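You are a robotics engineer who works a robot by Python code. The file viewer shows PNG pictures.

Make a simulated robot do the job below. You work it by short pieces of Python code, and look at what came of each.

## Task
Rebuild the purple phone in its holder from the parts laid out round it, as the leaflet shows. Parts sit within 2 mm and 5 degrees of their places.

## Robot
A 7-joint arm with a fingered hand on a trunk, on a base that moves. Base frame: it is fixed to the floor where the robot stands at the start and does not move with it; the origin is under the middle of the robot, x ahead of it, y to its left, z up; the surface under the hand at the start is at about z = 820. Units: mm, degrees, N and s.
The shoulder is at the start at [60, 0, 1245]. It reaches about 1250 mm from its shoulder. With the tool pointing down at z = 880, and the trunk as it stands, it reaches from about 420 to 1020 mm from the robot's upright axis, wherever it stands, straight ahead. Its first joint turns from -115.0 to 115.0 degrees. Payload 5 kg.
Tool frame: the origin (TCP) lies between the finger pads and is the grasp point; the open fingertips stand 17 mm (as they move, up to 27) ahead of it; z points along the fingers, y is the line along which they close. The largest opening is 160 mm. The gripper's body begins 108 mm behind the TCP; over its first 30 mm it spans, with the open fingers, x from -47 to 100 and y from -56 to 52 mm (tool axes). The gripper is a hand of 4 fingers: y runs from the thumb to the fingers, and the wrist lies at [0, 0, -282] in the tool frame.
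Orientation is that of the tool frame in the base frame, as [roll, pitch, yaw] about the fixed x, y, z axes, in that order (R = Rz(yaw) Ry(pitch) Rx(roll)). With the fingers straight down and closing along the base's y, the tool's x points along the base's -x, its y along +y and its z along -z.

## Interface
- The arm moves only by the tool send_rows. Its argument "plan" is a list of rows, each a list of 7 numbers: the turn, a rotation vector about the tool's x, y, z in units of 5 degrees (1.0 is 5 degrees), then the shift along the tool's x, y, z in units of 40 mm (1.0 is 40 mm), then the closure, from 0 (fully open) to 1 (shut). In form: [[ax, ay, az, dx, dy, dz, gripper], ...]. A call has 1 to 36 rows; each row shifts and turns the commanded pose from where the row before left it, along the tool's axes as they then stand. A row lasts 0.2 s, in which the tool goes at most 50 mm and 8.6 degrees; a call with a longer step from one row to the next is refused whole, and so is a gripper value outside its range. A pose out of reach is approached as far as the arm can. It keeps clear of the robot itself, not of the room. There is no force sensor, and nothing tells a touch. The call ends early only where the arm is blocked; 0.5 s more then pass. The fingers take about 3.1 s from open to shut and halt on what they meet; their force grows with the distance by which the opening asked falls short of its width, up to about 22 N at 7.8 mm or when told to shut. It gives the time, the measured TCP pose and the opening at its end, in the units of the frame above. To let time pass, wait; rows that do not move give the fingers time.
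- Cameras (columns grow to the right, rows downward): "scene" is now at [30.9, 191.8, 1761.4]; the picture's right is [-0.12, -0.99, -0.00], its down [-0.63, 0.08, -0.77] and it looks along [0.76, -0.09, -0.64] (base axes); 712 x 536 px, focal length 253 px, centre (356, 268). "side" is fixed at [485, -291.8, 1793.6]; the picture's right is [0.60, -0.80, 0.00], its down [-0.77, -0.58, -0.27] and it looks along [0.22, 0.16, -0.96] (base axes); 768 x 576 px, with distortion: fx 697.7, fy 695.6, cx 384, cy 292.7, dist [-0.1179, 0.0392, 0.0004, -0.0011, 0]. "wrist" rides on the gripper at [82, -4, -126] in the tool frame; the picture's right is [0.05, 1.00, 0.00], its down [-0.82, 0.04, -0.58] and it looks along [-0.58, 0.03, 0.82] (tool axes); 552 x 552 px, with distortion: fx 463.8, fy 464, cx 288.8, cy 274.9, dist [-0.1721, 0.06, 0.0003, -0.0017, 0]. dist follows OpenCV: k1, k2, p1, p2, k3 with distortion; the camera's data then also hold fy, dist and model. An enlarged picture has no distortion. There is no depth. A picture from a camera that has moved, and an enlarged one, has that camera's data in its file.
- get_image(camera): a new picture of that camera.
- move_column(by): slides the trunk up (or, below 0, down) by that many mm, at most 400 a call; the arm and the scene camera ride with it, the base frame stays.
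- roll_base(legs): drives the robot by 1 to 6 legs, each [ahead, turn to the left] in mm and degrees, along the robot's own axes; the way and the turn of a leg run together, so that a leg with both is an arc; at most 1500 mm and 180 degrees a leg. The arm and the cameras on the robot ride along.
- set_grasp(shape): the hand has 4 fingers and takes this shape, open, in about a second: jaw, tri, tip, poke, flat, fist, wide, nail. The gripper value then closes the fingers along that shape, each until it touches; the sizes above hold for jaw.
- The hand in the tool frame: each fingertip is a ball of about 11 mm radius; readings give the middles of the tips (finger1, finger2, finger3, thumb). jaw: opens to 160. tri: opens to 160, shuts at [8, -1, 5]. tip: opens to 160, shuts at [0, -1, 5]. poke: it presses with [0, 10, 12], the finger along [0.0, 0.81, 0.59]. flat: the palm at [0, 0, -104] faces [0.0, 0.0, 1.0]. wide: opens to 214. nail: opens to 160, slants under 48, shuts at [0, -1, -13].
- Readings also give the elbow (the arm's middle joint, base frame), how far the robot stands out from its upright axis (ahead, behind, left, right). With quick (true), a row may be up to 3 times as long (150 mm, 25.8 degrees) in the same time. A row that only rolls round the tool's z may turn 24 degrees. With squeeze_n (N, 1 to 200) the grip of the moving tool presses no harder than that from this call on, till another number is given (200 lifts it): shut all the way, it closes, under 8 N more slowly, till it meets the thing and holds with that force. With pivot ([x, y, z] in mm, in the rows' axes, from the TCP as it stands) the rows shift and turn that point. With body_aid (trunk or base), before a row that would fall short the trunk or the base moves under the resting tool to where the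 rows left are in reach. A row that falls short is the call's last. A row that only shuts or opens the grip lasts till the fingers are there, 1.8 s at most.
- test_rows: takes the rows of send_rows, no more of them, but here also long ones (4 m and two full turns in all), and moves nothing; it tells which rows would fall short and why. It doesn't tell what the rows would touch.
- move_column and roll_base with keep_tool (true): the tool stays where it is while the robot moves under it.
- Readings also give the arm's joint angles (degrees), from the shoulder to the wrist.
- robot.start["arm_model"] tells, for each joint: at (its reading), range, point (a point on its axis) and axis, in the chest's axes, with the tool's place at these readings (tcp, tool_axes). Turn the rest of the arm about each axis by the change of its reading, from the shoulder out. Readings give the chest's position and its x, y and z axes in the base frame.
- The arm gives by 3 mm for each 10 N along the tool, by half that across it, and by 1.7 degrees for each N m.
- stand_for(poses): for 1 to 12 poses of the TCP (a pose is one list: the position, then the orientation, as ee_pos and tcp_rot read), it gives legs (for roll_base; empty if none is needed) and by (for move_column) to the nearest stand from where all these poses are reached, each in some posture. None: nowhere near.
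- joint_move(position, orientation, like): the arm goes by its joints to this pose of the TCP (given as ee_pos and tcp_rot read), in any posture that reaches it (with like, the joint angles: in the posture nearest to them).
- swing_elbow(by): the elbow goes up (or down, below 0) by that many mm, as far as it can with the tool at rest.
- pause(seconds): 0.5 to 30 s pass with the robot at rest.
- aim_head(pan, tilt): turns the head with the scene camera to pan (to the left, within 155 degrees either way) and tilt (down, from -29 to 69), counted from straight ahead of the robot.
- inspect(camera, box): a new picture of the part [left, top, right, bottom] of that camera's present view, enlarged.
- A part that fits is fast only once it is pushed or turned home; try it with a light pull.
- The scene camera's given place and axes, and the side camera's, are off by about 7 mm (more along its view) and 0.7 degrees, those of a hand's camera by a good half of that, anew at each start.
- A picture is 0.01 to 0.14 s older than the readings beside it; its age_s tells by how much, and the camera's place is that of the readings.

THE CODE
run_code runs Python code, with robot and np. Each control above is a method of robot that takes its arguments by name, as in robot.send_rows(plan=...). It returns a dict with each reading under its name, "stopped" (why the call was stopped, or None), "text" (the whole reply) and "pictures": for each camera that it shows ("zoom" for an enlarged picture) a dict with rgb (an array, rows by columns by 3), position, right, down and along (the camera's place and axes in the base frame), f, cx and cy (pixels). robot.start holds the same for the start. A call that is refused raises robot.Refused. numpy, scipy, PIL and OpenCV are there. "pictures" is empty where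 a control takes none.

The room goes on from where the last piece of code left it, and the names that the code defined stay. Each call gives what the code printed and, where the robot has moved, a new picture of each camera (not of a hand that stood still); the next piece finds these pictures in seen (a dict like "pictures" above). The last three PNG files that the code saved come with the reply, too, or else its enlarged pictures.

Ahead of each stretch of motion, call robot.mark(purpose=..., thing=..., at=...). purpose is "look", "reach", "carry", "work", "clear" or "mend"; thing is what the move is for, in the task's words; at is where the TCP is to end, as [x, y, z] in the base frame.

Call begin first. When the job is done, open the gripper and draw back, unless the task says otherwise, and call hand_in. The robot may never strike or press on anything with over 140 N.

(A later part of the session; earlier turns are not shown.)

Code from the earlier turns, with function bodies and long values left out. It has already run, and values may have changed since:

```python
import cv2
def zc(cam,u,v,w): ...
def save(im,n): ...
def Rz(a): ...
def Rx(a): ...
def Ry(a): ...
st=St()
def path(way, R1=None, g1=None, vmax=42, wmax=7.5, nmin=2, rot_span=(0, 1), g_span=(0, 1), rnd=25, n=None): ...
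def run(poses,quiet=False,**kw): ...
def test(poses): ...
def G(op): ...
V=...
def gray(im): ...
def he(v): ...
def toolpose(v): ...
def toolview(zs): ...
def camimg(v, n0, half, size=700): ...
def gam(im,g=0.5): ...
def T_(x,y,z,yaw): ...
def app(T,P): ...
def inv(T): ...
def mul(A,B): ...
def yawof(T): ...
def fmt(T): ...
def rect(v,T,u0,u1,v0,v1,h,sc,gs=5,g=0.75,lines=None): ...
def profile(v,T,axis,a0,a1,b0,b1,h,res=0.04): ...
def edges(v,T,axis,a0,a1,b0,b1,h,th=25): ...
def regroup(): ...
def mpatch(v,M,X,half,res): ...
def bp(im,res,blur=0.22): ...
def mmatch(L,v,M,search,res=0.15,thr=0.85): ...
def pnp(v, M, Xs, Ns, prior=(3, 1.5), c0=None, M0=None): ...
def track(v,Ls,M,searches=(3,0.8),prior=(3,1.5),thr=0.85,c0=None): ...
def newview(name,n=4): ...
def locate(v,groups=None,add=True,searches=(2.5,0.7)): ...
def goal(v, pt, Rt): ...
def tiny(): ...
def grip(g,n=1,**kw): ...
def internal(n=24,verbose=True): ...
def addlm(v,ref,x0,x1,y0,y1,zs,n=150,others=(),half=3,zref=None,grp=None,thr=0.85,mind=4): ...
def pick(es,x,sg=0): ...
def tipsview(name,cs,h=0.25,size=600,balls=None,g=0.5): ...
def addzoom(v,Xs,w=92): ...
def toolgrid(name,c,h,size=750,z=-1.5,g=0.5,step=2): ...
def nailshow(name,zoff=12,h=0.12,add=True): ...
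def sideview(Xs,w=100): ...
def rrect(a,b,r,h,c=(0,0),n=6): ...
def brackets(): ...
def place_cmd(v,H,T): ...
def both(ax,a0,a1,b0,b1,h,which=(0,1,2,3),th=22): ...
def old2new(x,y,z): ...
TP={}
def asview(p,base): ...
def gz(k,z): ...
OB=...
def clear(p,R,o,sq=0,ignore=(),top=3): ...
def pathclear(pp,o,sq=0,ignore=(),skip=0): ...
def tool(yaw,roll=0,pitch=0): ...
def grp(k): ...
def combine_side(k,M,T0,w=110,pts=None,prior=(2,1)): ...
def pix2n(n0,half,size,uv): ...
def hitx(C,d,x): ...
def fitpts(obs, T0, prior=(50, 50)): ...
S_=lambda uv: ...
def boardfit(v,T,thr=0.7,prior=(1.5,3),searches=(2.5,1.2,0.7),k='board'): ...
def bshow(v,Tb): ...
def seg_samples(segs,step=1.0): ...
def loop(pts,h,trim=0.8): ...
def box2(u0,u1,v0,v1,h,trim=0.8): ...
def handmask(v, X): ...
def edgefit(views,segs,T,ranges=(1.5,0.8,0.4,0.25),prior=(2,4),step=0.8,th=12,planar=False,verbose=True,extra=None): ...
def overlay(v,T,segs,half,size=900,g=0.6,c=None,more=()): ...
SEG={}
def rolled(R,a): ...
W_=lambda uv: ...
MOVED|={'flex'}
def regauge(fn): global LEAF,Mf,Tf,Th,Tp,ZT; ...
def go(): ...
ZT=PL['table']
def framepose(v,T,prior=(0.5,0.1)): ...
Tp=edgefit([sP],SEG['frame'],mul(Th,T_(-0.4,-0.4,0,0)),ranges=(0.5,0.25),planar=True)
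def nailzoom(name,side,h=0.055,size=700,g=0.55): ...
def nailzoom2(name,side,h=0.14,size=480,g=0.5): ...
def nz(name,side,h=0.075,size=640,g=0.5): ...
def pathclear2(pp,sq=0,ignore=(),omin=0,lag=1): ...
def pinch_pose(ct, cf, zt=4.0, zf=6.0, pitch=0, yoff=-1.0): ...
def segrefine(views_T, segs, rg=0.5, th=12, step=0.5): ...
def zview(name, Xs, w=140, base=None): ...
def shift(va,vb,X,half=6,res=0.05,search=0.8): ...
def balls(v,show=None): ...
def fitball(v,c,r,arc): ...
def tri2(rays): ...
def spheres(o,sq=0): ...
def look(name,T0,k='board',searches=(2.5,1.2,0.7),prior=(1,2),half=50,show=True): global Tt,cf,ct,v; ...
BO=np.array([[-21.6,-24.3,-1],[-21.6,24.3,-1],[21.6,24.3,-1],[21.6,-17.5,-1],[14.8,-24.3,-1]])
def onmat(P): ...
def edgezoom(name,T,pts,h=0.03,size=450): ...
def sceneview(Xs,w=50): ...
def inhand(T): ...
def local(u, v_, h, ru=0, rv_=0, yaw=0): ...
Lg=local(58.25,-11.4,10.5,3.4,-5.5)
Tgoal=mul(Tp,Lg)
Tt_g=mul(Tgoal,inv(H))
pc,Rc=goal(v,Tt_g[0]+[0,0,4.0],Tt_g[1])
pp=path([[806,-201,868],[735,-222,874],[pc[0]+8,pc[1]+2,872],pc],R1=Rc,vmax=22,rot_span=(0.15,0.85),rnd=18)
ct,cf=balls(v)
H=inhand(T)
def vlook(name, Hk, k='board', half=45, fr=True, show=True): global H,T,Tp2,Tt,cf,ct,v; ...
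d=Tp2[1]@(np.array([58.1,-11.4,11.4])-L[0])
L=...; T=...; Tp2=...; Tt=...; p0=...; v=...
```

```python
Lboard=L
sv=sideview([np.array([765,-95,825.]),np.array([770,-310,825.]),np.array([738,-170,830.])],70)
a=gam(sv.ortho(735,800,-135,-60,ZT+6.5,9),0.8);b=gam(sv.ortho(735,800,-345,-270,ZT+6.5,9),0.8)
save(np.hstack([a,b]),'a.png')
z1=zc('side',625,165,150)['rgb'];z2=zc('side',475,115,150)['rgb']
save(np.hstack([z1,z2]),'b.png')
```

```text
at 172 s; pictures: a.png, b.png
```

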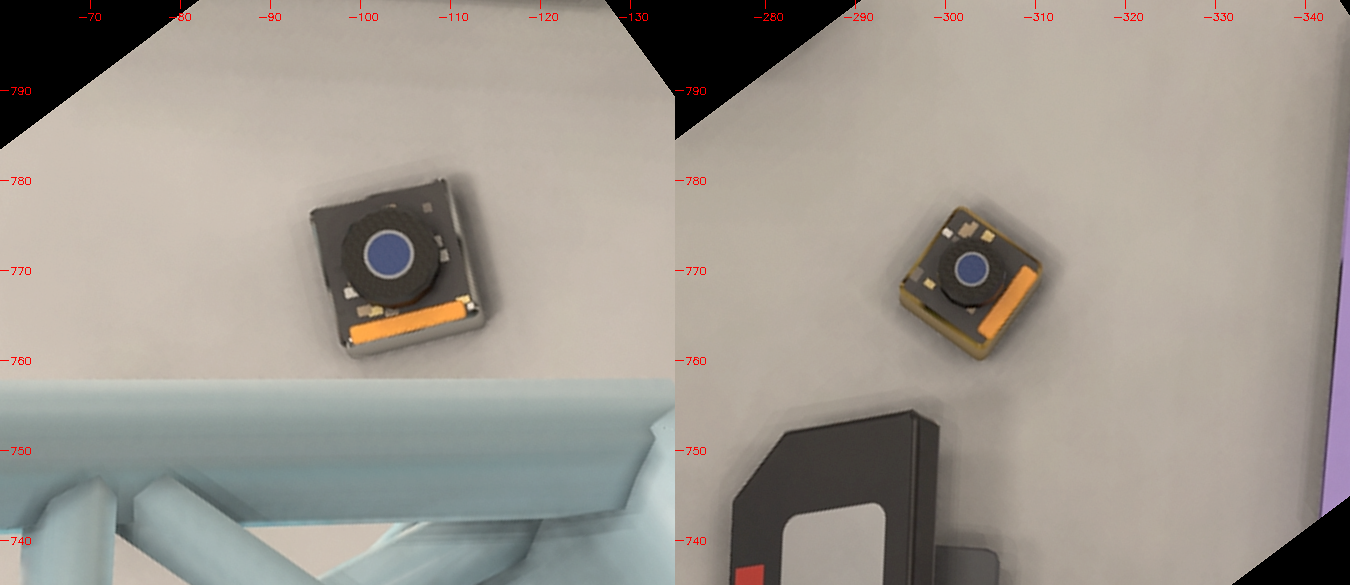

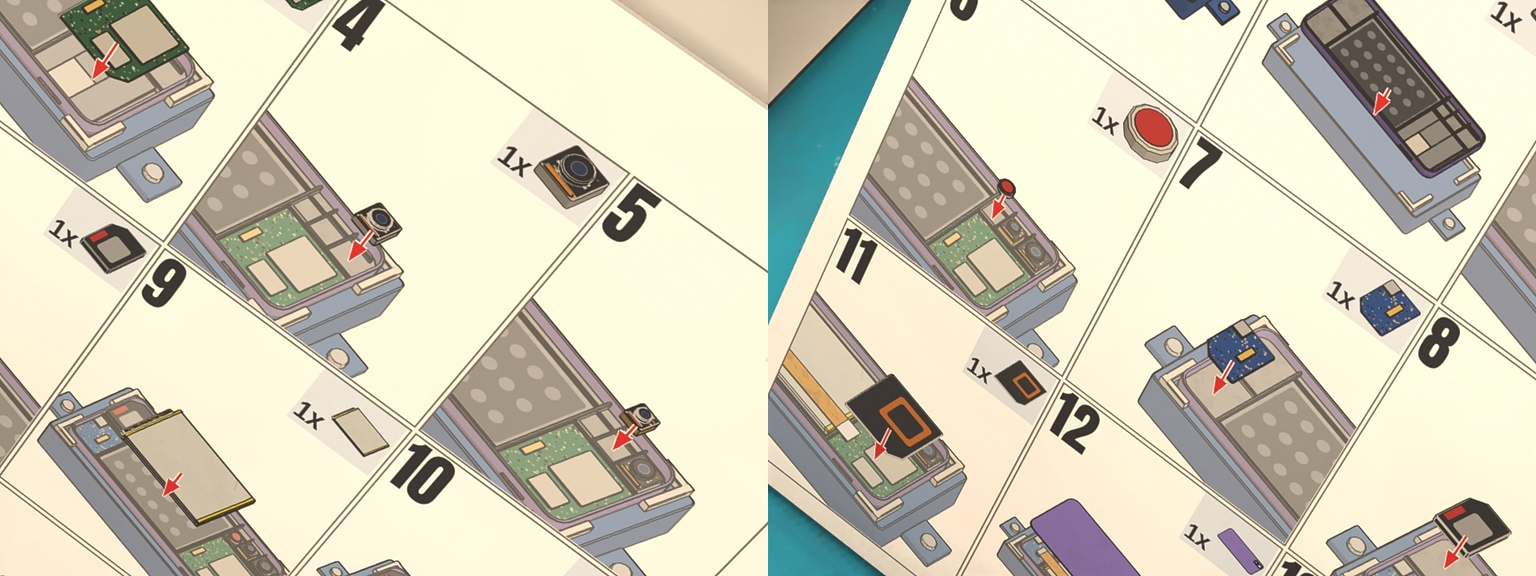

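```python
def circ(r,z,n=12,ph=0,c=(0,0)):
    a=np.radians(ph+np.arange(n+1)*360/n);P=np.c_[c[0]+r*np.cos(a),c[1]+r*np.sin(a),np.full(n+1,z)];return [(P[i],P[i+1]) for i in range(n)]
def boxseg(u0,u1,v0,v1,z,m=0.8):
    return [(np.array(a,float),np.array(b,float)) for a,b in (((u0+m,v0,z),(u1-m,v0,z)),((u1,v0+m,z),(u1,v1-m,z)),((u1-m,v1,z),(u0+m,v1,z)),((u0,v1-m,z),(u0,v0+m,z)))]
Tc1=(np.array([771.0,-103.7,ZT+6.5]),Rz(-78))
SEG['cam1']=boxseg(-7.6,7.6,-7.6,7.6,0)+circ(5.3,3.2)+circ(2.7,3.2)
vis=[]
for nm,w_ in V.items():
    if w_.kind!='wrist': continue
    n_=w_.nrm(Tc1[0])
    if np.abs(n_).max()<0.6 and (Tc1[0]-w_.C)@w_.R[:,2]>0 and w_.info is not None and not handmask(w_,app(Tc1,np.array([[8,8,0],[-8,8,0],[8,-8,0],[-8,-8,0.]]))).any(): vis.append(nm)
print(vis)
ims=[overlay(w_,Tc1,SEG['cam1'],13,450,0.6) for w_ in [sv]+[V[k] for k in vis[-7:]]]
while len(ims)<8: ims.append(ims[0]*0)
save(np.vstack([np.hstack(ims[:4]),np.hstack(ims[4:8])]),'a.png')
```

```text
['w1', 'w2', 'b20', 'b21', 'b22', 'b23', 'b33']
at 172 s; pictures: a.png
```

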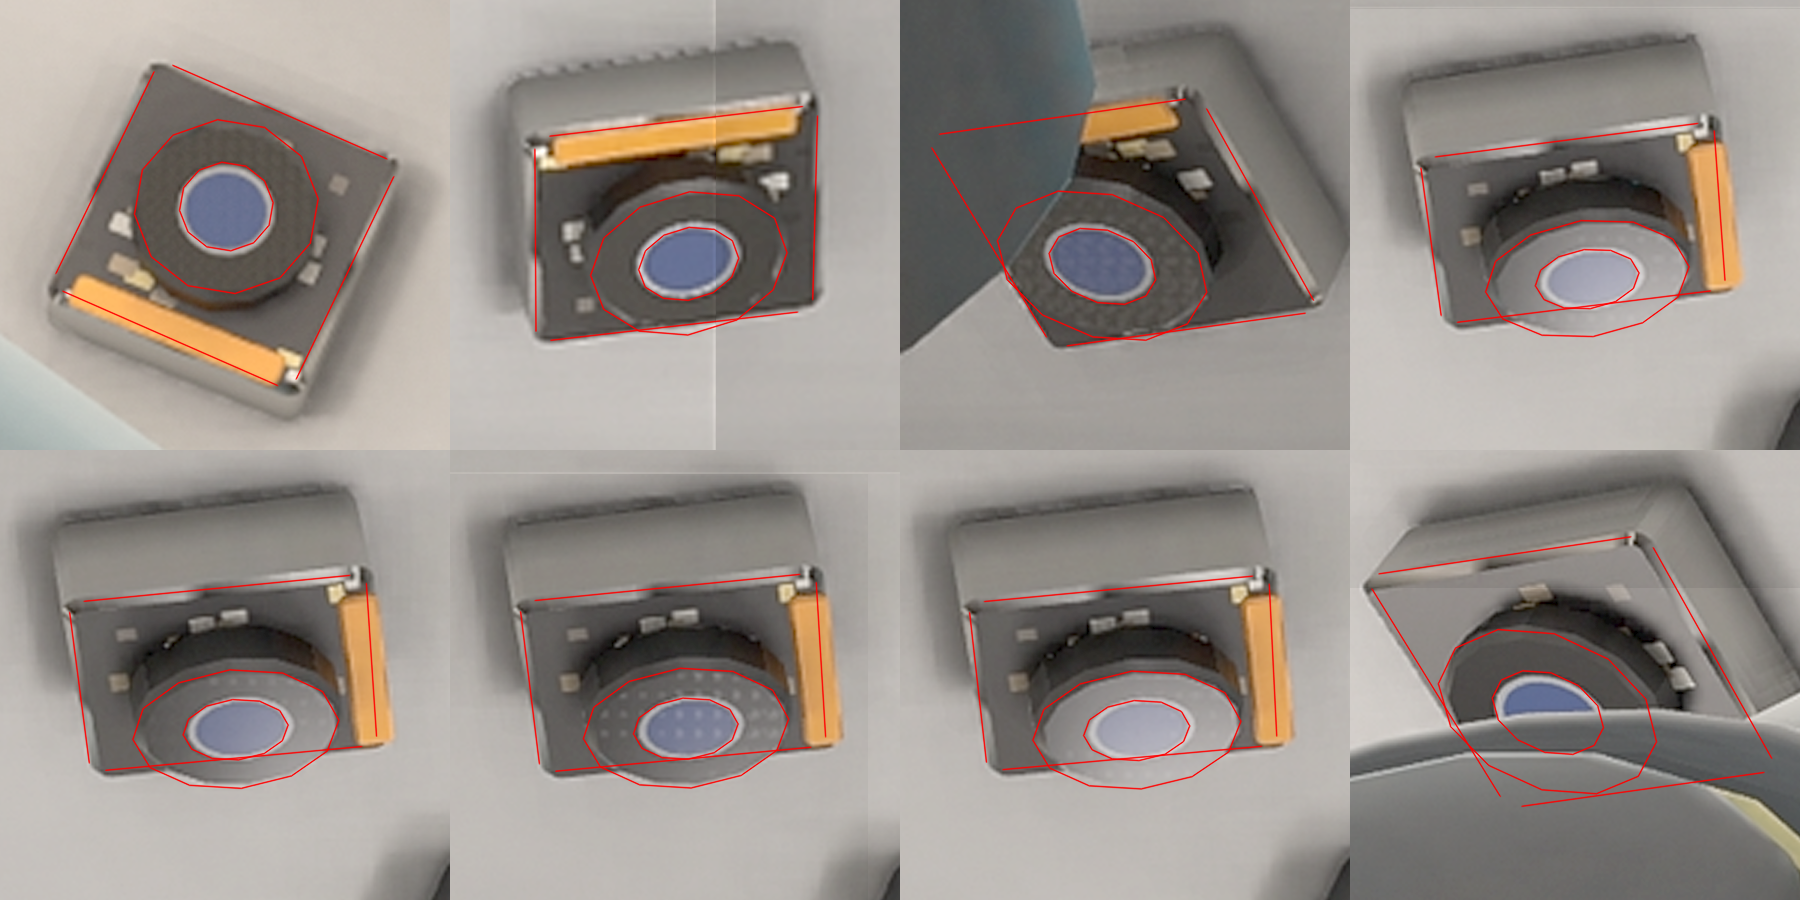

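```python
SEG['cam1']=boxseg(-7.6,7.6,-7.6,7.6,0,1.2)+circ(2.85,3.05)
Tc1=edgefit([sv,V['w1'],V['b21'],V['b33']],SEG['cam1'],Tc1,ranges=(0.6,0.4,0.25),planar=True,step=0.5);print(fmt(Tc1))
TP['cam1']=Tc1
OB['cam1']=(Tc1,7.8,7.8,9.6);OB['cam2']=((np.array([769,-303,0.]),Rz(-36)),5.8,5.8,9.6);OB['flex']=((np.array([843,-362,0.]),Rz(-76)),55,6,14);OB.pop('board',None)
MOVED|={'cam2'}
Rp=st.R.copy()
pP,_=goal(v,app(Tp,[57,-8,3.2]),Rp);print(pP)
robot.mark(purpose='work',thing='main board',at=list(pP))
p0=st.p.copy()
ps=[]
for a,hz,o in [(0.15,0.04,30),(0.45,0.14,18),(0.8,0.28,6),(1,0.45,3),(1,0.62,3),(1,0.76,3),(1,0.88,3),(1,0.96,3),(1,1,3),(1,1.002,3)]:
    ps.append((p0+(pP-p0)*[a,a,hz],Rp,G(o)))
r=run(ps,squeeze_n=20)
Rg=tool(-167,5);pt=np.array([Tc1[0][0],Tc1[0][1],ZT+6.3])-Rg@np.array([0,-0.8,0])*[1,1,0]
print(clear(pt,Rg,9.5,top=6,ignore=('cam1',)),clear(pt,Rg,3,sq=4,top=6,ignore=('cam1',)))
v=newview('b50',3);locate(v,add=False);Tt=toolpose(v);ct,cf=balls(v);tiny()
print('tool in phone',fmt(mul(inv(Tp),Tt)))
```

```text
edgefit n [119, 123, 100, 92] inl [35, 57, 52, 49] sd [0.02 0.01 2.   4.   4.   0.19]
[ 770.75 -103.63  826.79] rpy [  0.    0.  -76.3]
[ 631.02381689 -242.32604589  850.35114741]
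t 175.3 stop None pos [ 630.8 -242.1  851.3] d [-0.22  0.23  0.98] drot [ 0.18 -0.09  0.18] open 0.1 
 tips [[30.5, 110.2, -4.6], [0.0, 6.6, -11.5], [-29.7, 107.3, -0.9], [0.2, -11.6, -15.3]] J [4.2, 50.7, -22.2, 111.0, 40.5, 22.8, 36.5]
[(-0.6, 'tk', 'st1'), (1.5, 'ttip', 'st1'), (5.0, 'spare', 'sub'), (5.6, 'tk', 'table'), (11.1, 'fk', 'table'), (12.2, 'fk', 'batt')] [(-3.2, 'spare', 'stB'), (-2.6, 'spare', 'sub'), (0.0, 'tk', 'st1'), (3.6, 'ttip', 'st1'), (5.7, 'spare', 'table'), (5.9, 'tk', 'table')]
  n=11 good=7 med=0.057 sd [0.08 0.05 0.2  0.11 0.12 0.03]
  b50 tool [ 630.46 -241.87  851.22] | -meas [-0.34  0.23 -0.08] [ 0.04 -0.44  0.1 ] | -cmd [-0.56  0.45  0.9 ] [ 0.22 -0.53  0.28]
  thumb [  0.   -11.79 -14.84] read [  0.2 -11.6 -15.3] finger [ 0.    9.01 -8.92] read [  0.    6.6 -11.5]
tool in phone [56.98 -8.48  5.04] rpy [176.86  -2.44  91.25]
at 175 s; pictures: scene, wrist, side, t.png
```

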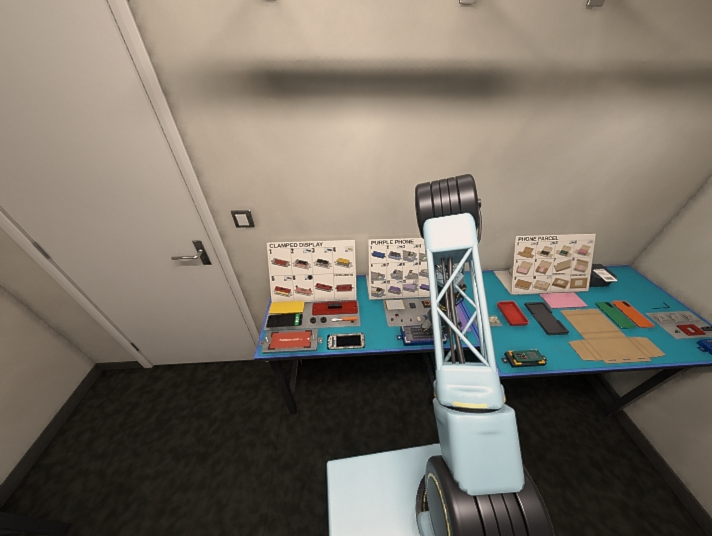

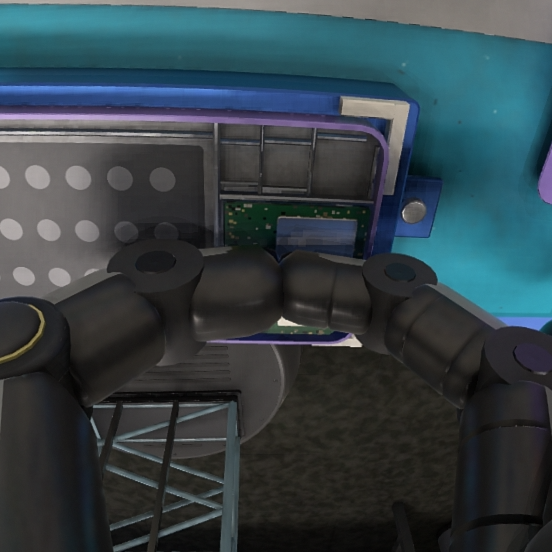

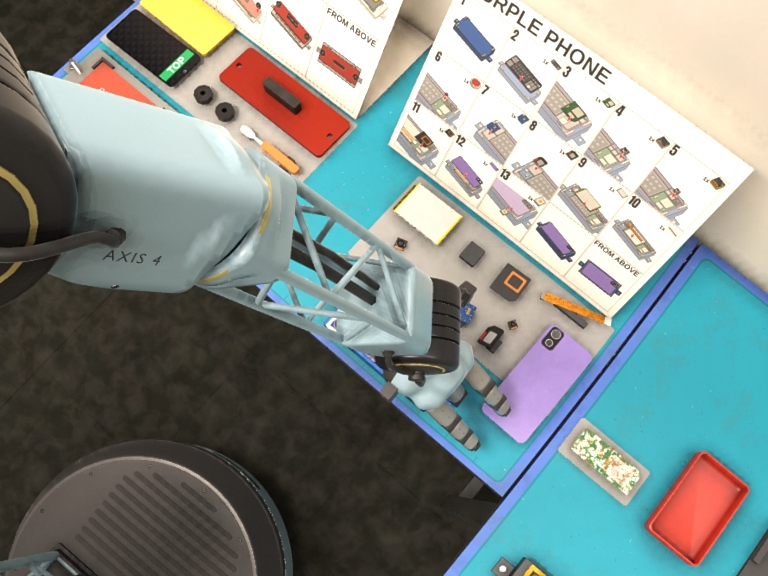

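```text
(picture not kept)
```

```python
p0=st.p.copy()
r=run([(p0+[0,0,-1.3],st.R.copy(),st.g),(p0+[0,0,-2.3],st.R.copy(),st.g),(p0+[0,0,-2.31],st.R.copy(),st.g)],quiet=False)
Rg=tool(-169,4);ptc=np.array([770.85,-103.65,ZT+6.3])-Rg@np.array([0,-0.8,0])*[1,1,0]
robot.mark(purpose='reach',thing='big camera',at=list(ptc))
pc=ptc+[0,-0.4,13]
pp=path([[st.p[0]+2,st.p[1]+2,870],[700,-170,872],[pc[0]-6,pc[1]-6,858],pc],R1=Rg,g1=G(10.5),vmax=30,rot_span=(0.2,0.9),g_span=(0.2,0.4),rnd=20)
pathclear2(pp[2:],ignore=());test(pp)
r=run(pp)
v=newview('c1');locate(v);Tt=toolpose(v);ct,cf=balls(v)
T=edgefit([v],SEG['cam1'],Tc1,ranges=(0.8,0.4,0.25),planar=True,step=0.5);print(fmt(T))
sv=sideview([app(Tp,[58,0,6])],90)
save(np.hstack([overlay(v,T,SEG['cam1'],25,700),overlay(sv,mul(Tp,local(58,-11.5,6)),SEG['board'],45,700,0.8)]),'a.png')
```

```text
t 176.3 stop None pos [ 631.1 -242.   850.9] d [0.08 0.33 2.89] drot [ 0.18 -0.09  0.18] open 0.1 
 tips [[29.5, 94.6, 3.7], [0.0, 6.6, -11.5], [-29.4, 108.5, -0.4], [0.2, -11.6, -15.3]] J [4.2, 50.7, -22.2, 110.9, 40.5, 22.7, 36.5]
path min [((11.5, 'ttip', 'cam1'), 9), ((14.8, 'ttip', 'cam1'), 8), ((14.8, 'ttip', 'frame'), 0), ((15.3, 'ttip', 'frame'), 1)] rows 10
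every row is in reach
fingertips at the last pose, as now bent (base frame): [[818.0, -192.0, 842.0], [772.0, -110.0, 852.0], [762.0, -216.0, 848.0], [768.0, -93.0, 854.0]]
t 179.2 stop None pos [ 773.1 -104.8  840.2] d [2.1  0.03 0.61] drot [ 0.28  0.15 -0.3 ] open 10.3 
 tips [[30.2, 125.2, -15.1], [0.6, 16.5, -11.7], [-30.1, 124.2, -14.8], [0.2, -17.9, -14.3]] J [-11.1, 59.1, -25.8, 92.8, 33.4, 34.6, 48.2]
  n=7 good=7 med=0.026 sd [0.04 0.09 0.15 0.12 0.04 0.02]
  c1 tool [ 772.33 -104.38  840.66] | -meas [-0.77  0.42  0.46] [-0.07 -0.04 -0.06] | -cmd [1.33 0.46 1.07] [ 0.21  0.12 -0.36]
  thumb [  0.   -18.18 -13.62] read [  0.2 -17.9 -14.3] finger [  0.    16.3  -11.35] read [  0.6  16.5 -11.7]
  edgefit n [110] inl [79] sd [0.02 0.02 2.   4.   4.   0.24]
[ 771.21 -103.8   826.79] rpy [  0.     0.   -76.13]
at 179 s; pictures: scene, wrist, side, a.png
```

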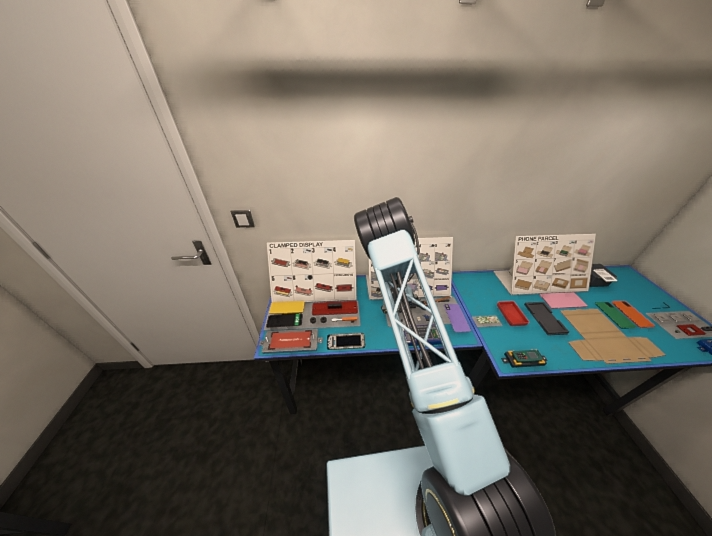

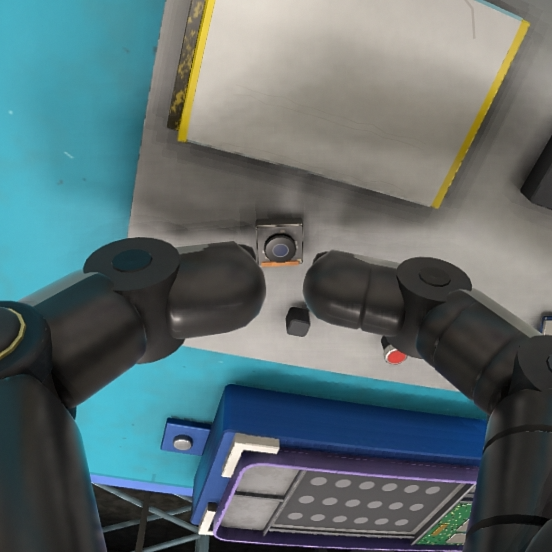

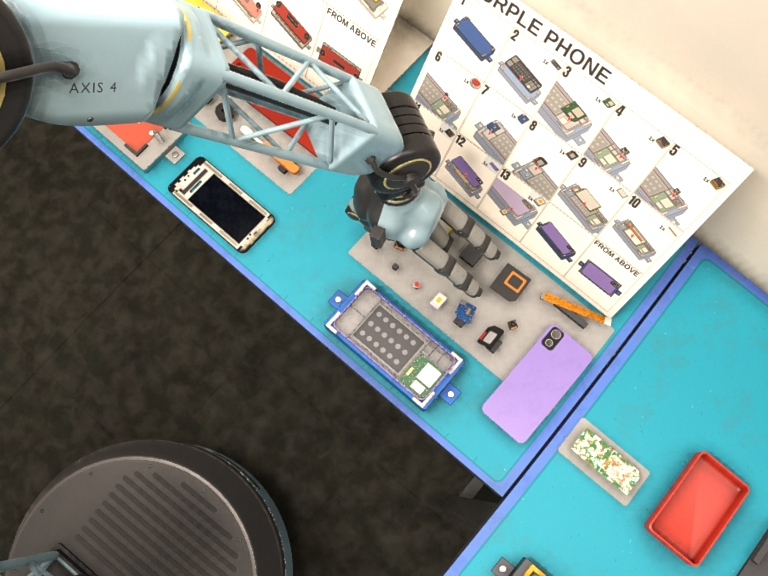

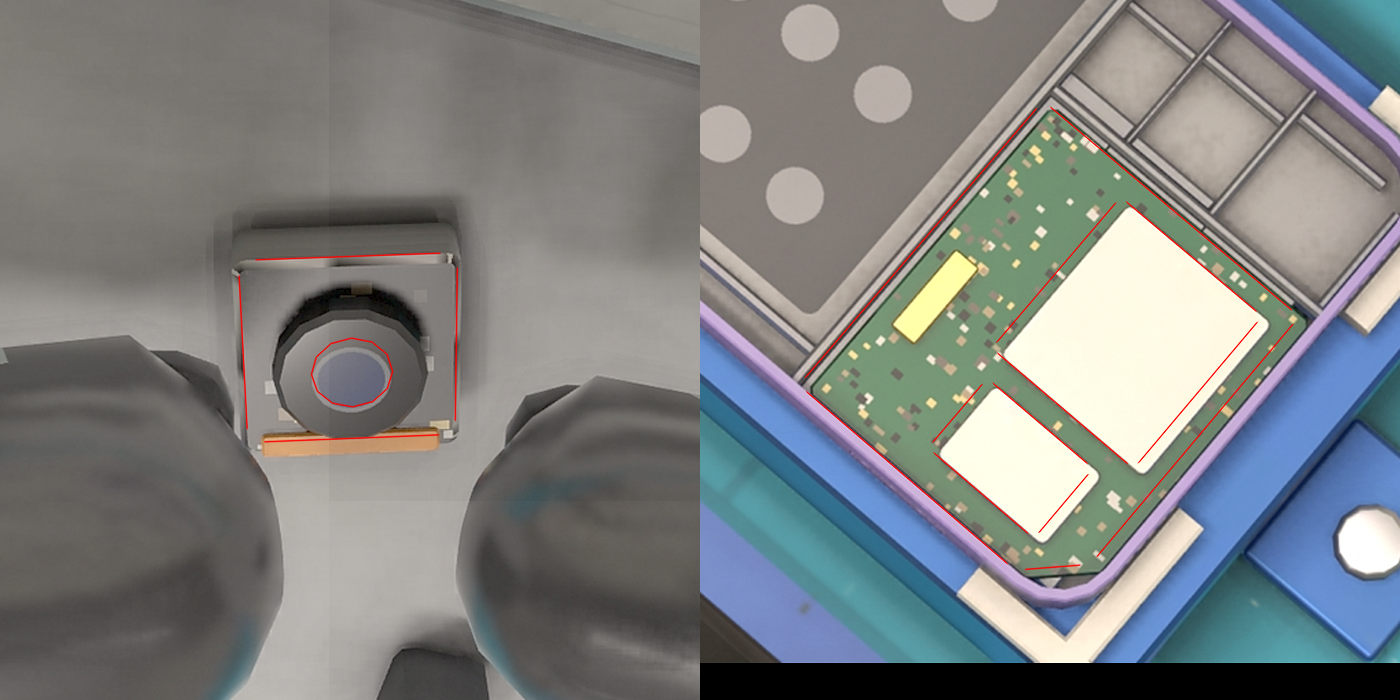

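```python
Tc1=(np.array([770.85,-103.75,ZT+6.5]),Rz(-76.3))
ptc=np.array([770.85,-103.75,ZT+6.3])-Rg@np.array([0,-0.95,0])*[1,1,0]
pc=ptc-[0.4,0.45,0.6]
r=run(path([pc],n=6))
v=newview('c2');locate(v);Tt=toolpose(v);ct,cf=balls(v)
def relballs(Tk): print('thumb in part',np.round(app(inv(Tk),app(Tt,ct)),2),'finger',np.round(app(inv(Tk),app(Tt,cf)),2))
relballs(Tc1);print('TCP h',Tt[0][2]-ZT)
save(overlay(v,Tc1,SEG['cam1'],25,700),'a.png')
if 5.8<Tt[0][2]-ZT<6.7:
    p0=st.p.copy()
    r=run([(p0+[0,0,0.005*k],st.R.copy(),1.0) for k in range(1,7)],squeeze_n=4)
    v=newview('c3');locate(v);Tt=toolpose(v);ct,cf=balls(v);relballs(Tc1)
    save(overlay(v,Tc1,SEG['cam1'],25,700),'b.png')
```

```text
t 180.8 stop None pos [ 771.1 -104.5  826.4] d [0.47 0.63 0.41] drot [ 0.29  0.06 -0.3 ] open 10.3 
 tips [[30.2, 125.2, -15.1], [0.6, 16.5, -11.7], [-30.1, 124.2, -14.8], [0.2, -17.9, -14.3]] J [-10.6, 60.1, -25.2, 92.7, 33.9, 33.5, 47.9]
  n=7 good=7 med=0.025 sd [0.06 0.04 0.11 0.08 0.03 0.02]
  c2 tool [ 770.6  -104.83  826.74] | -meas [-0.5  -0.33  0.34] [-0.12  0.   -0.07] | -cmd [-0.03  0.3   0.75] [ 0.18  0.06 -0.37]
  thumb [  0.   -18.18 -13.61] read [  0.2 -17.9 -14.3] finger [  0.    16.33 -11.3 ] read [  0.6  16.5 -11.7]
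thumb in part [-18.03   0.52  12.32] finger [16.51 -1.33 12.31]
TCP h 6.448550434178628
t 182.6 stop None pos [ 770.9 -105.2  826.6] d [ 0.27 -0.07  0.58] drot [-0.2  -0.04 -0.  ] open 2.5 
 tips [[30.1, 111.0, -3.6], [0.4, 11.6, -10.8], [-29.5, 107.9, -1.4], [-0.1, -15.2, -12.8]] J [-10.9, 60.0, -25.3, 92.9, 33.7, 33.1, 47.8]
  n=6 good=6 med=0.021 sd [0.08 0.07 0.17 0.12 0.04 0.03]
  c3 tool [ 770.82 -104.3   827.41] | -meas [-0.08  0.9   0.81] [ 0.04 -0.09 -0.04] | -cmd [0.19 0.83 1.39] [-0.15 -0.12 -0.04]
  thumb [  0.   -15.56 -13.31] read [ -0.1 -15.2 -12.8] finger [  0.    12.03 -11.02] read [  0.4  11.6 -10.8]
thumb in part [-15.95   0.61  12.77] finger [11.71 -0.71 12.49]
at 183 s; pictures: scene, wrist, side, a.png, b.png
```

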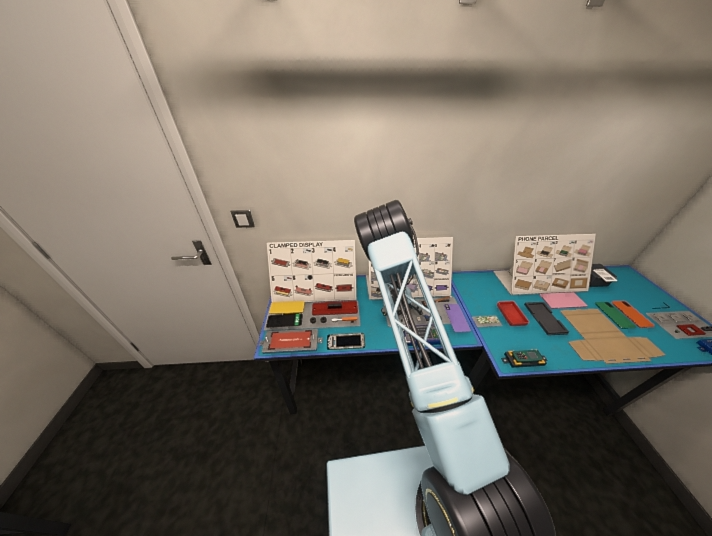

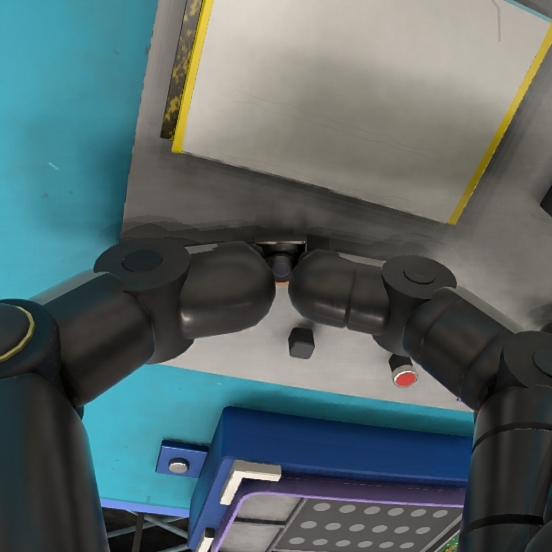

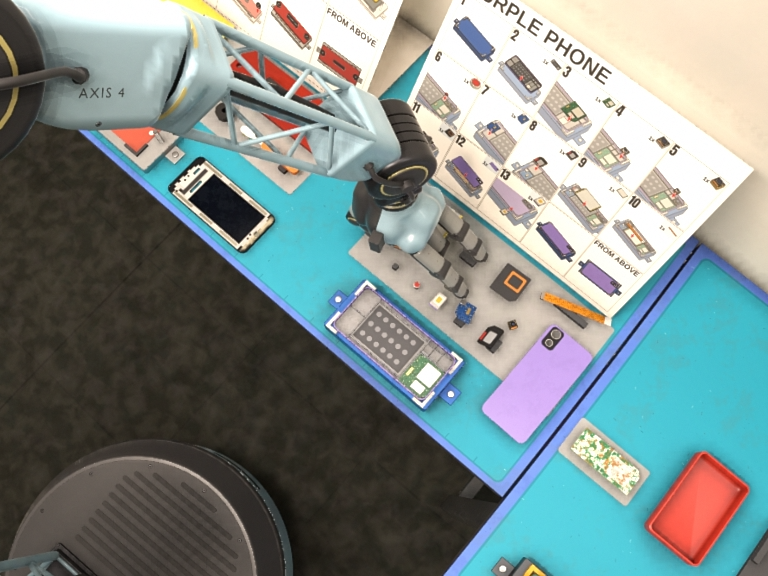

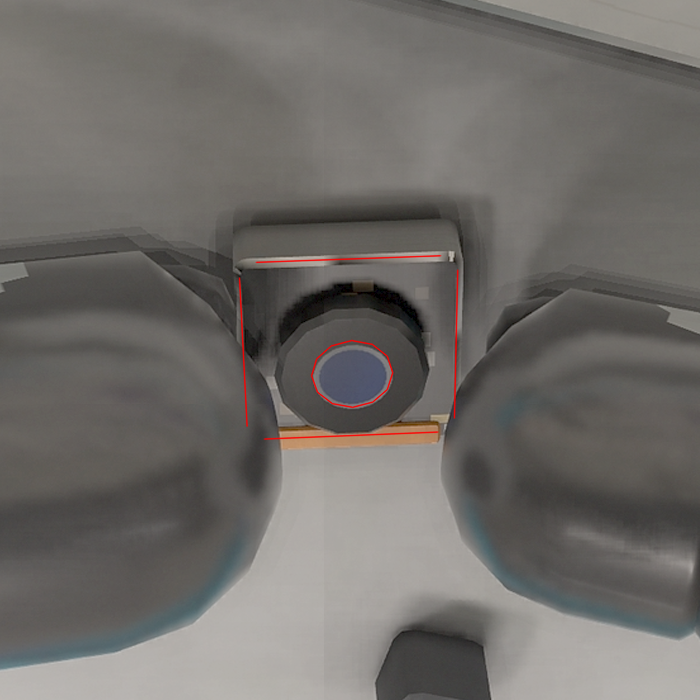

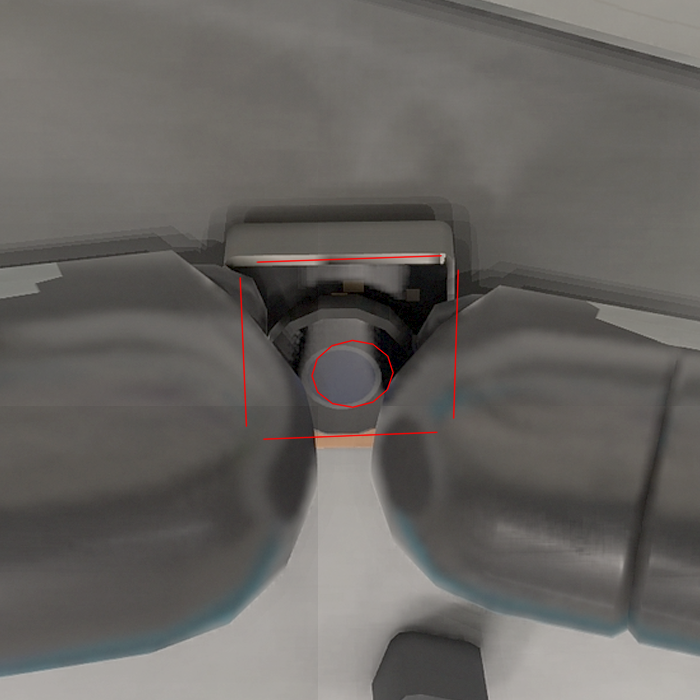

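```python
SEGH={}
SEGH['cam1']=[(np.array([6.4,7.6,0]),np.array([-6.4,7.6,0])),(np.array([7.6,6.8,0]),np.array([7.6,4.5,0]))]+circ(2.85,3.05)
T=(Tc1[0]+Tc1[1]@[-0.65,0,0.2],Tc1[1])
T=edgefit([v],SEGH['cam1'],T,ranges=(0.5,0.3,0.2),planar=True,step=0.3,th=6);print(fmt(T));H=mul(inv(Tt),T);print('H',fmt(H))
ov=overlay(v,T,SEG['cam1'],16,600,0.5)
def handshift(va,vb,P,half=6,s=3,res=0.08):
    # shift (mm, across the line of sight) of the patch round tool point P between two wrist views
    ta,tb=toolview(va.zs),toolview(vb.zs);D=np.linalg.norm(np.array(P)-ta.C);n0=ta.nrm(np.array(P,float))
    A=gray(camimg(ta,n0,half/D,int(2*half/res))[0]);B=gray(camimg(tb,n0,(half+s)/D,int(2*(half+s)/res))[0])
    hp=lambda g:(cv2.GaussianBlur(g,(0,0),1.5)-cv2.GaussianBlur(g,(0,0),8)).astype(np.float32)
    m=cv2.matchTemplate(hp(np.log(B+8.)),hp(np.log(A+8.)),cv2.TM_CCOEFF_NORMED);_,c,_,l=cv2.minMaxLoc(m)
    return np.round((np.array(l)-(np.array(m.shape[::-1])-1)/2)*res,2),round(c,2)
MOVED|={'cam1'}
Tgoal=mul(Tp,local(70.65,23.7,7.7))
robot.mark(purpose='carry',thing='big camera',at=list(mul(Tgoal,inv(H))[0]))
p0=st.p.copy();va=v
r=run([(p0+[0,0,d],st.R.copy(),1.0) for d in (1.5,5,10,14,16)])
v=newview('c4',3);addzoom(v,[app(toolpose(v),H[0])]);locate(v,add=False);Tt=toolpose(v)
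sh=handshift(va,v,app(H,[0,6.5,0]),3.5);print(sh)
save(np.hstack([ov,overlay(v,mul(Tt,H),SEG['cam1'],16,600,0.5)]),'a.png')
```

```text
edgefit n [65] inl [54] sd [0.02 0.05 2.   4.   4.   0.3 ]
[ 770.36 -102.98  826.99] rpy [  0.     0.   -77.58]
H [-0.2  -1.4   0.32] rpy [-179.99   -4.18   88.54]
t 184.0 stop None pos [ 770.3 -105.1  843.2] d [-0.33  0.03  1.18] drot [0.1  0.02 0.2 ] open 2.5 
 tips [[30.1, 105.3, -1.1], [0.4, 11.6, -10.8], [-30.5, 104.9, -0.6], [-0.1, -15.2, -12.8]] J [-10.9, 58.6, -25.6, 93.4, 33.2, 34.2, 47.6]
  n=6 good=6 med=0.038 sd [0.04 0.11 0.33 0.19 0.08 0.03]
  c4 tool [ 769.87 -105.43  842.8 ] | -meas [-0.43 -0.33 -0.4 ] [ 0.05 -0.05 -0.08] | -cmd [-0.76 -0.3   0.77] [ 0.15 -0.03  0.12]
(array([-0.04, -0.04]), 0.87)
at 184 s; pictures: scene, wrist, side, a.png
```

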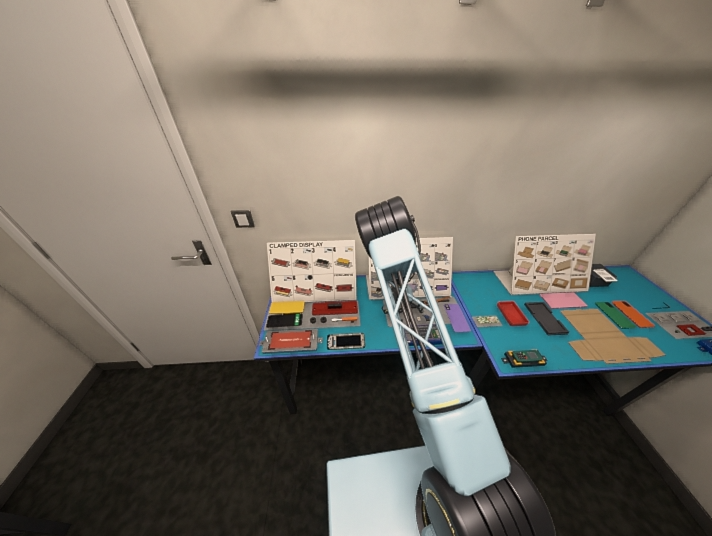

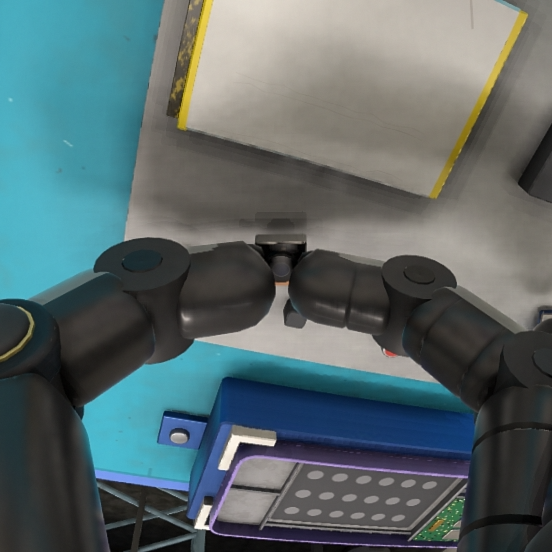

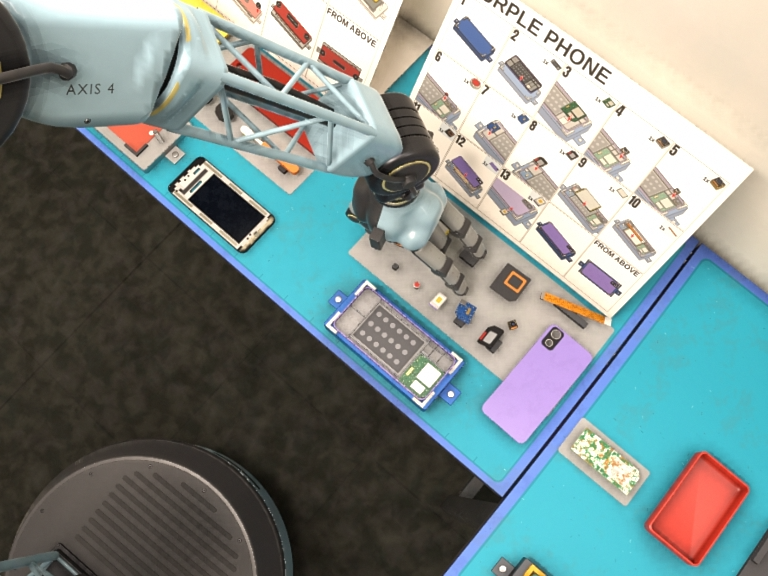

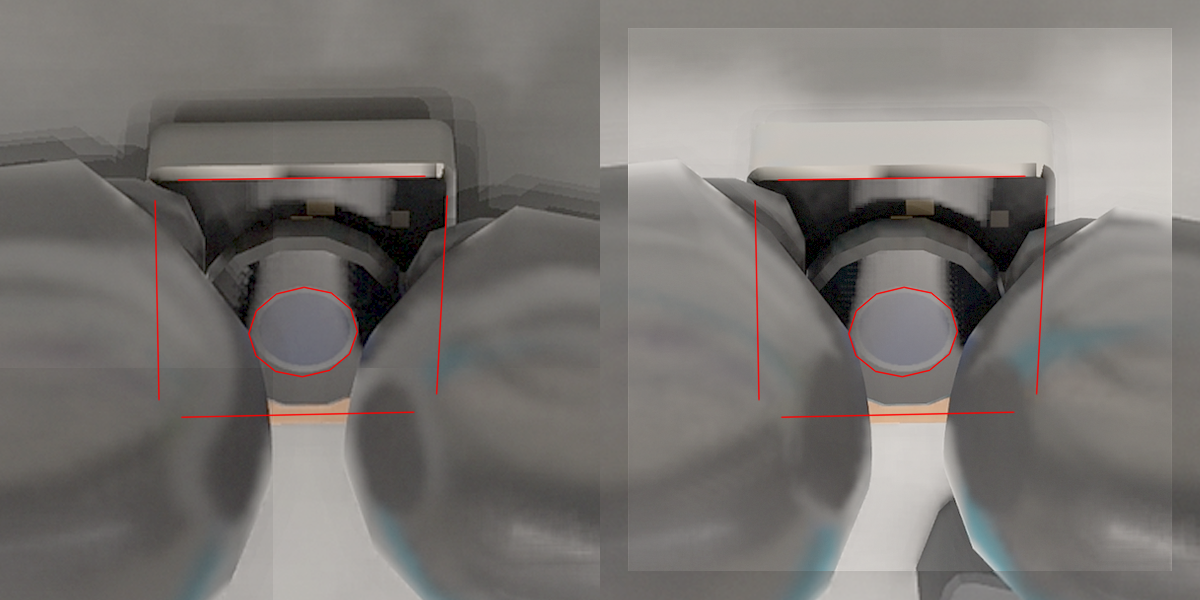

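```python
Hc=H
Tt_g=mul(mul(Tp,local(70.65,23.7,15.8)),inv(Hc));pc=Tt_g[0]-[-0.3,0.6,0];Rc=Tt_g[1]
pp=path([[762,-114,866],[700,-205,874],[pc[0]+5,pc[1]+8,872],pc],R1=Rc,vmax=28,rot_span=(0.1,0.85),rnd=18)
pathclear2(pp,sq=4,omin=3.5,ignore=('cam1',));test(pp)
r=run(pp)
def hlook(name,Hk,k,Pchk,half=25,vref=None,n=4):
    global v,Tt,Tp2
    v=newview(name,n);addzoom(v,[app(toolpose(v),Hk[0])]);locate(v,add=False);Tt=toolpose(v)
    if vref is not None: print('in-hand shift',handshift(vref,v,app(Hk,Pchk),3.5))
    Tp2=framepose(v,Tp);L=mul(inv(Tp2),mul(Tt,Hk));print('frame',fmt(Tp2),k,'in frame',fmt(L),'h by world %.2f'%(mul(Tt,Hk)[0][2]-846.18))
    return L
POCK={'cam1':boxseg(62.2,79.1,15.25,32.15,4.85,0),'cam2':boxseg(48.1,60.9,17.2,30.0,4.85,0),'motor':boxseg(36,46.8,18.15,28.95,4.85,0)}
L=hlook('c5',Hc,'cam1',[0,6.5,0],vref=V['c3'])
save(overlay(v,mul(Tt,Hc),SEG['cam1'],30,900,0.6,more=[(Tp2,POCK['cam1']+POCK['cam2']+POCK['motor']+SEG['frame'])]),'a.png')
```

```text
path min [((6.7, 'ttip', 'frame'), 10), ((8.5, 'spare', 'sub'), 0), ((10.1, 'ttip', 'frame'), 9), ((15.8, 'ttip', 'frame'), 8)] rows 11
every row is in reach
fingertips at the last pose, as now bent (base frame): [[681.0, -367.0, 871.0], [660.0, -270.0, 875.0], [622.0, -360.0, 871.0], [663.0, -243.0, 875.0]]
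t 186.5 stop None pos [ 661.2 -258.4  862.5] d [-0.83  1.27  0.09] drot [ 0.07 -0.01  0.11] open 2.5 
 tips [[30.1, 105.3, -1.1], [0.4, 11.6, -10.8], [-30.5, 104.9, -0.6], [-0.1, -15.2, -12.8]] J [0.7, 53.4, -27.5, 104.7, 38.1, 29.8, 43.4]
  n=21 good=13 med=0.078 sd [0.05 0.05 0.05 0.06 0.07 0.02]
  c5 tool [ 661.01 -258.16  862.4 ] | -meas [-0.19  0.24 -0.1 ] [ 0.22 -0.03 -0.04] | -cmd [-1.02  1.51 -0.  ] [ 0.3  -0.04  0.07]
in-hand shift (array([-0.04, -0.04]), 0.85)
  n=4 good=4 med=0.023 sd [0.18 0.18 0.29 0.1  0.1  0.09]
frame [ 642.7  -186.55  846.17] rpy [ -0.     0.02 -93.88] cam1 in frame [68.81 22.94 15.84] rpy [0.02 0.28 0.1 ] h by world 15.80
at 186 s; pictures: scene, wrist, side, a.png
```

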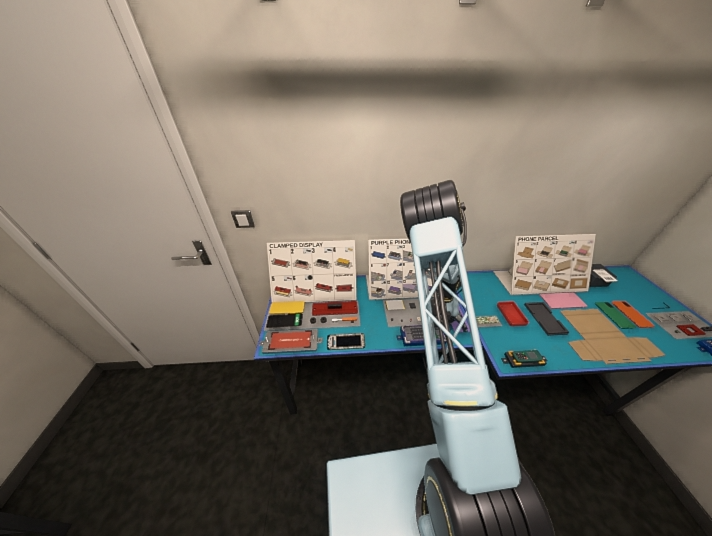

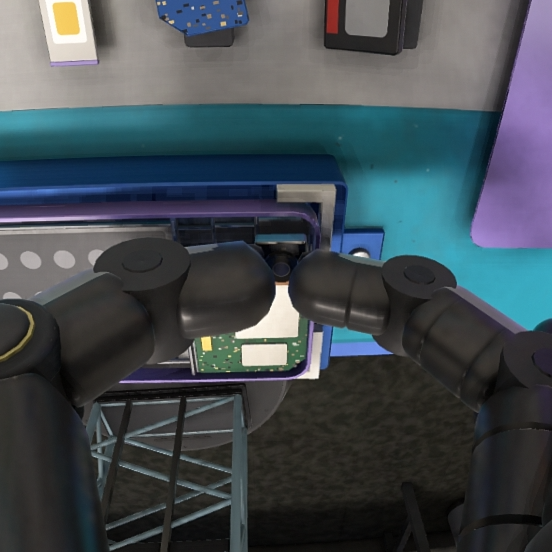

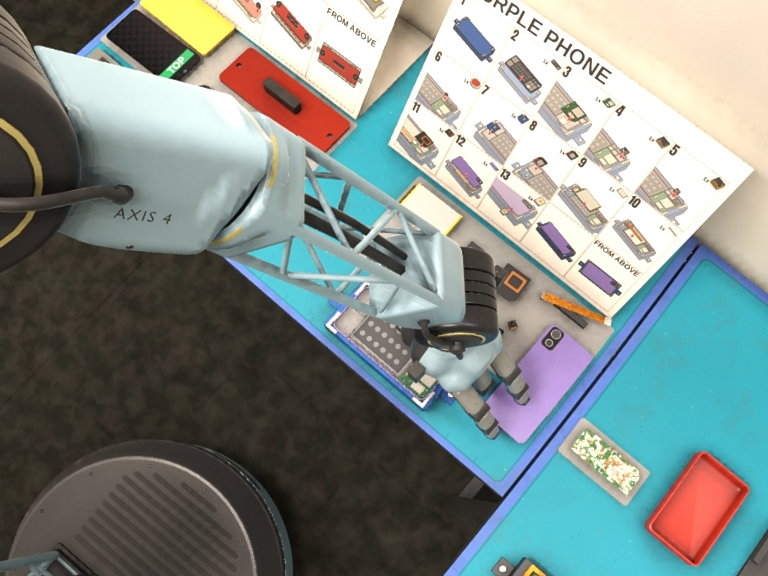

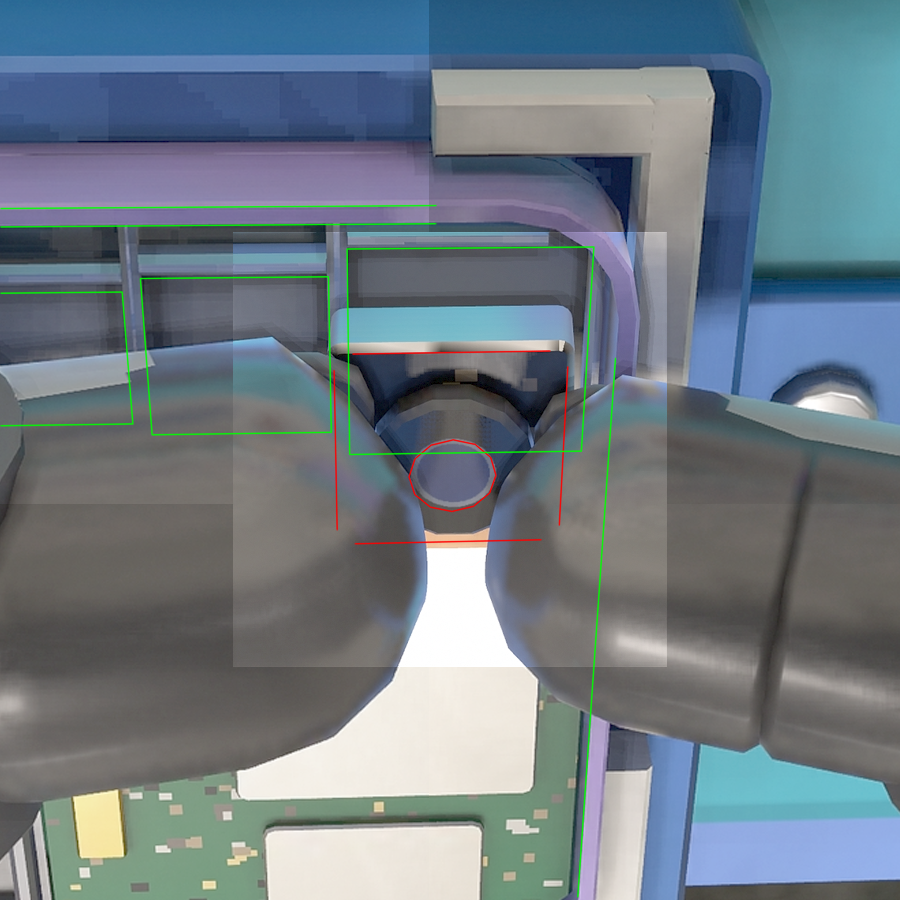

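```python
Tp=(np.array([642.7,-186.55,846.18]),Rz(-93.88))
def nudge(dl,prof=((0.6,0.15),(1,0.45),(1,0.8),(1,1)),g=None,**kw):
    d=Tp[1]@np.array(dl,float);p0=st.p.copy()
    return run([(p0+d*[a,a,b],st.R.copy(),st.g if g is None else g) for a,b in prof],**kw)
r=nudge(np.array([70.6,23.7,10.4])-L[0])
L=hlook('c6',Hc,'cam1',[0,6.5,0],vref=V['c3'])
save(overlay(v,mul(Tt,Hc),SEG['cam1'],24,800,0.6,more=[(Tp2,POCK['cam1']+POCK['cam2']+SEG['frame'])]),'a.png')
```

```text
t 187.7 stop None pos [ 662.7 -260.9  856.3] d [ 0.04  0.61 -0.67] drot [-0.03 -0.01 -0.09] open 2.5 
 tips [[30.1, 105.3, -1.1], [0.4, 11.6, -10.8], [-30.5, 104.9, -0.6], [-0.1, -15.2, -12.8]] J [1.1, 54.0, -27.2, 104.2, 38.2, 29.6, 43.2]
  n=22 good=14 med=0.076 sd [0.04 0.05 0.04 0.07 0.08 0.02]
  c6 tool [ 661.62 -260.95  857.07] | -meas [-1.08 -0.05  0.77] [ 0.25 -0.32  0.1 ] | -cmd [-1.05  0.55  0.11] [ 0.22 -0.33  0.02]
in-hand shift (array([ 0.04, -0.04]), 0.85)
  n=4 good=4 med=0.028 sd [0.18 0.18 0.28 0.09 0.1  0.09]
frame [ 642.77 -186.69  846.14] rpy [  0.01   0.01 -93.89] cam1 in frame [71.43 23.68 10.53] rpy [0.3  0.23 0.05] h by world 10.48
at 188 s; pictures: scene, wrist, side, a.png
```

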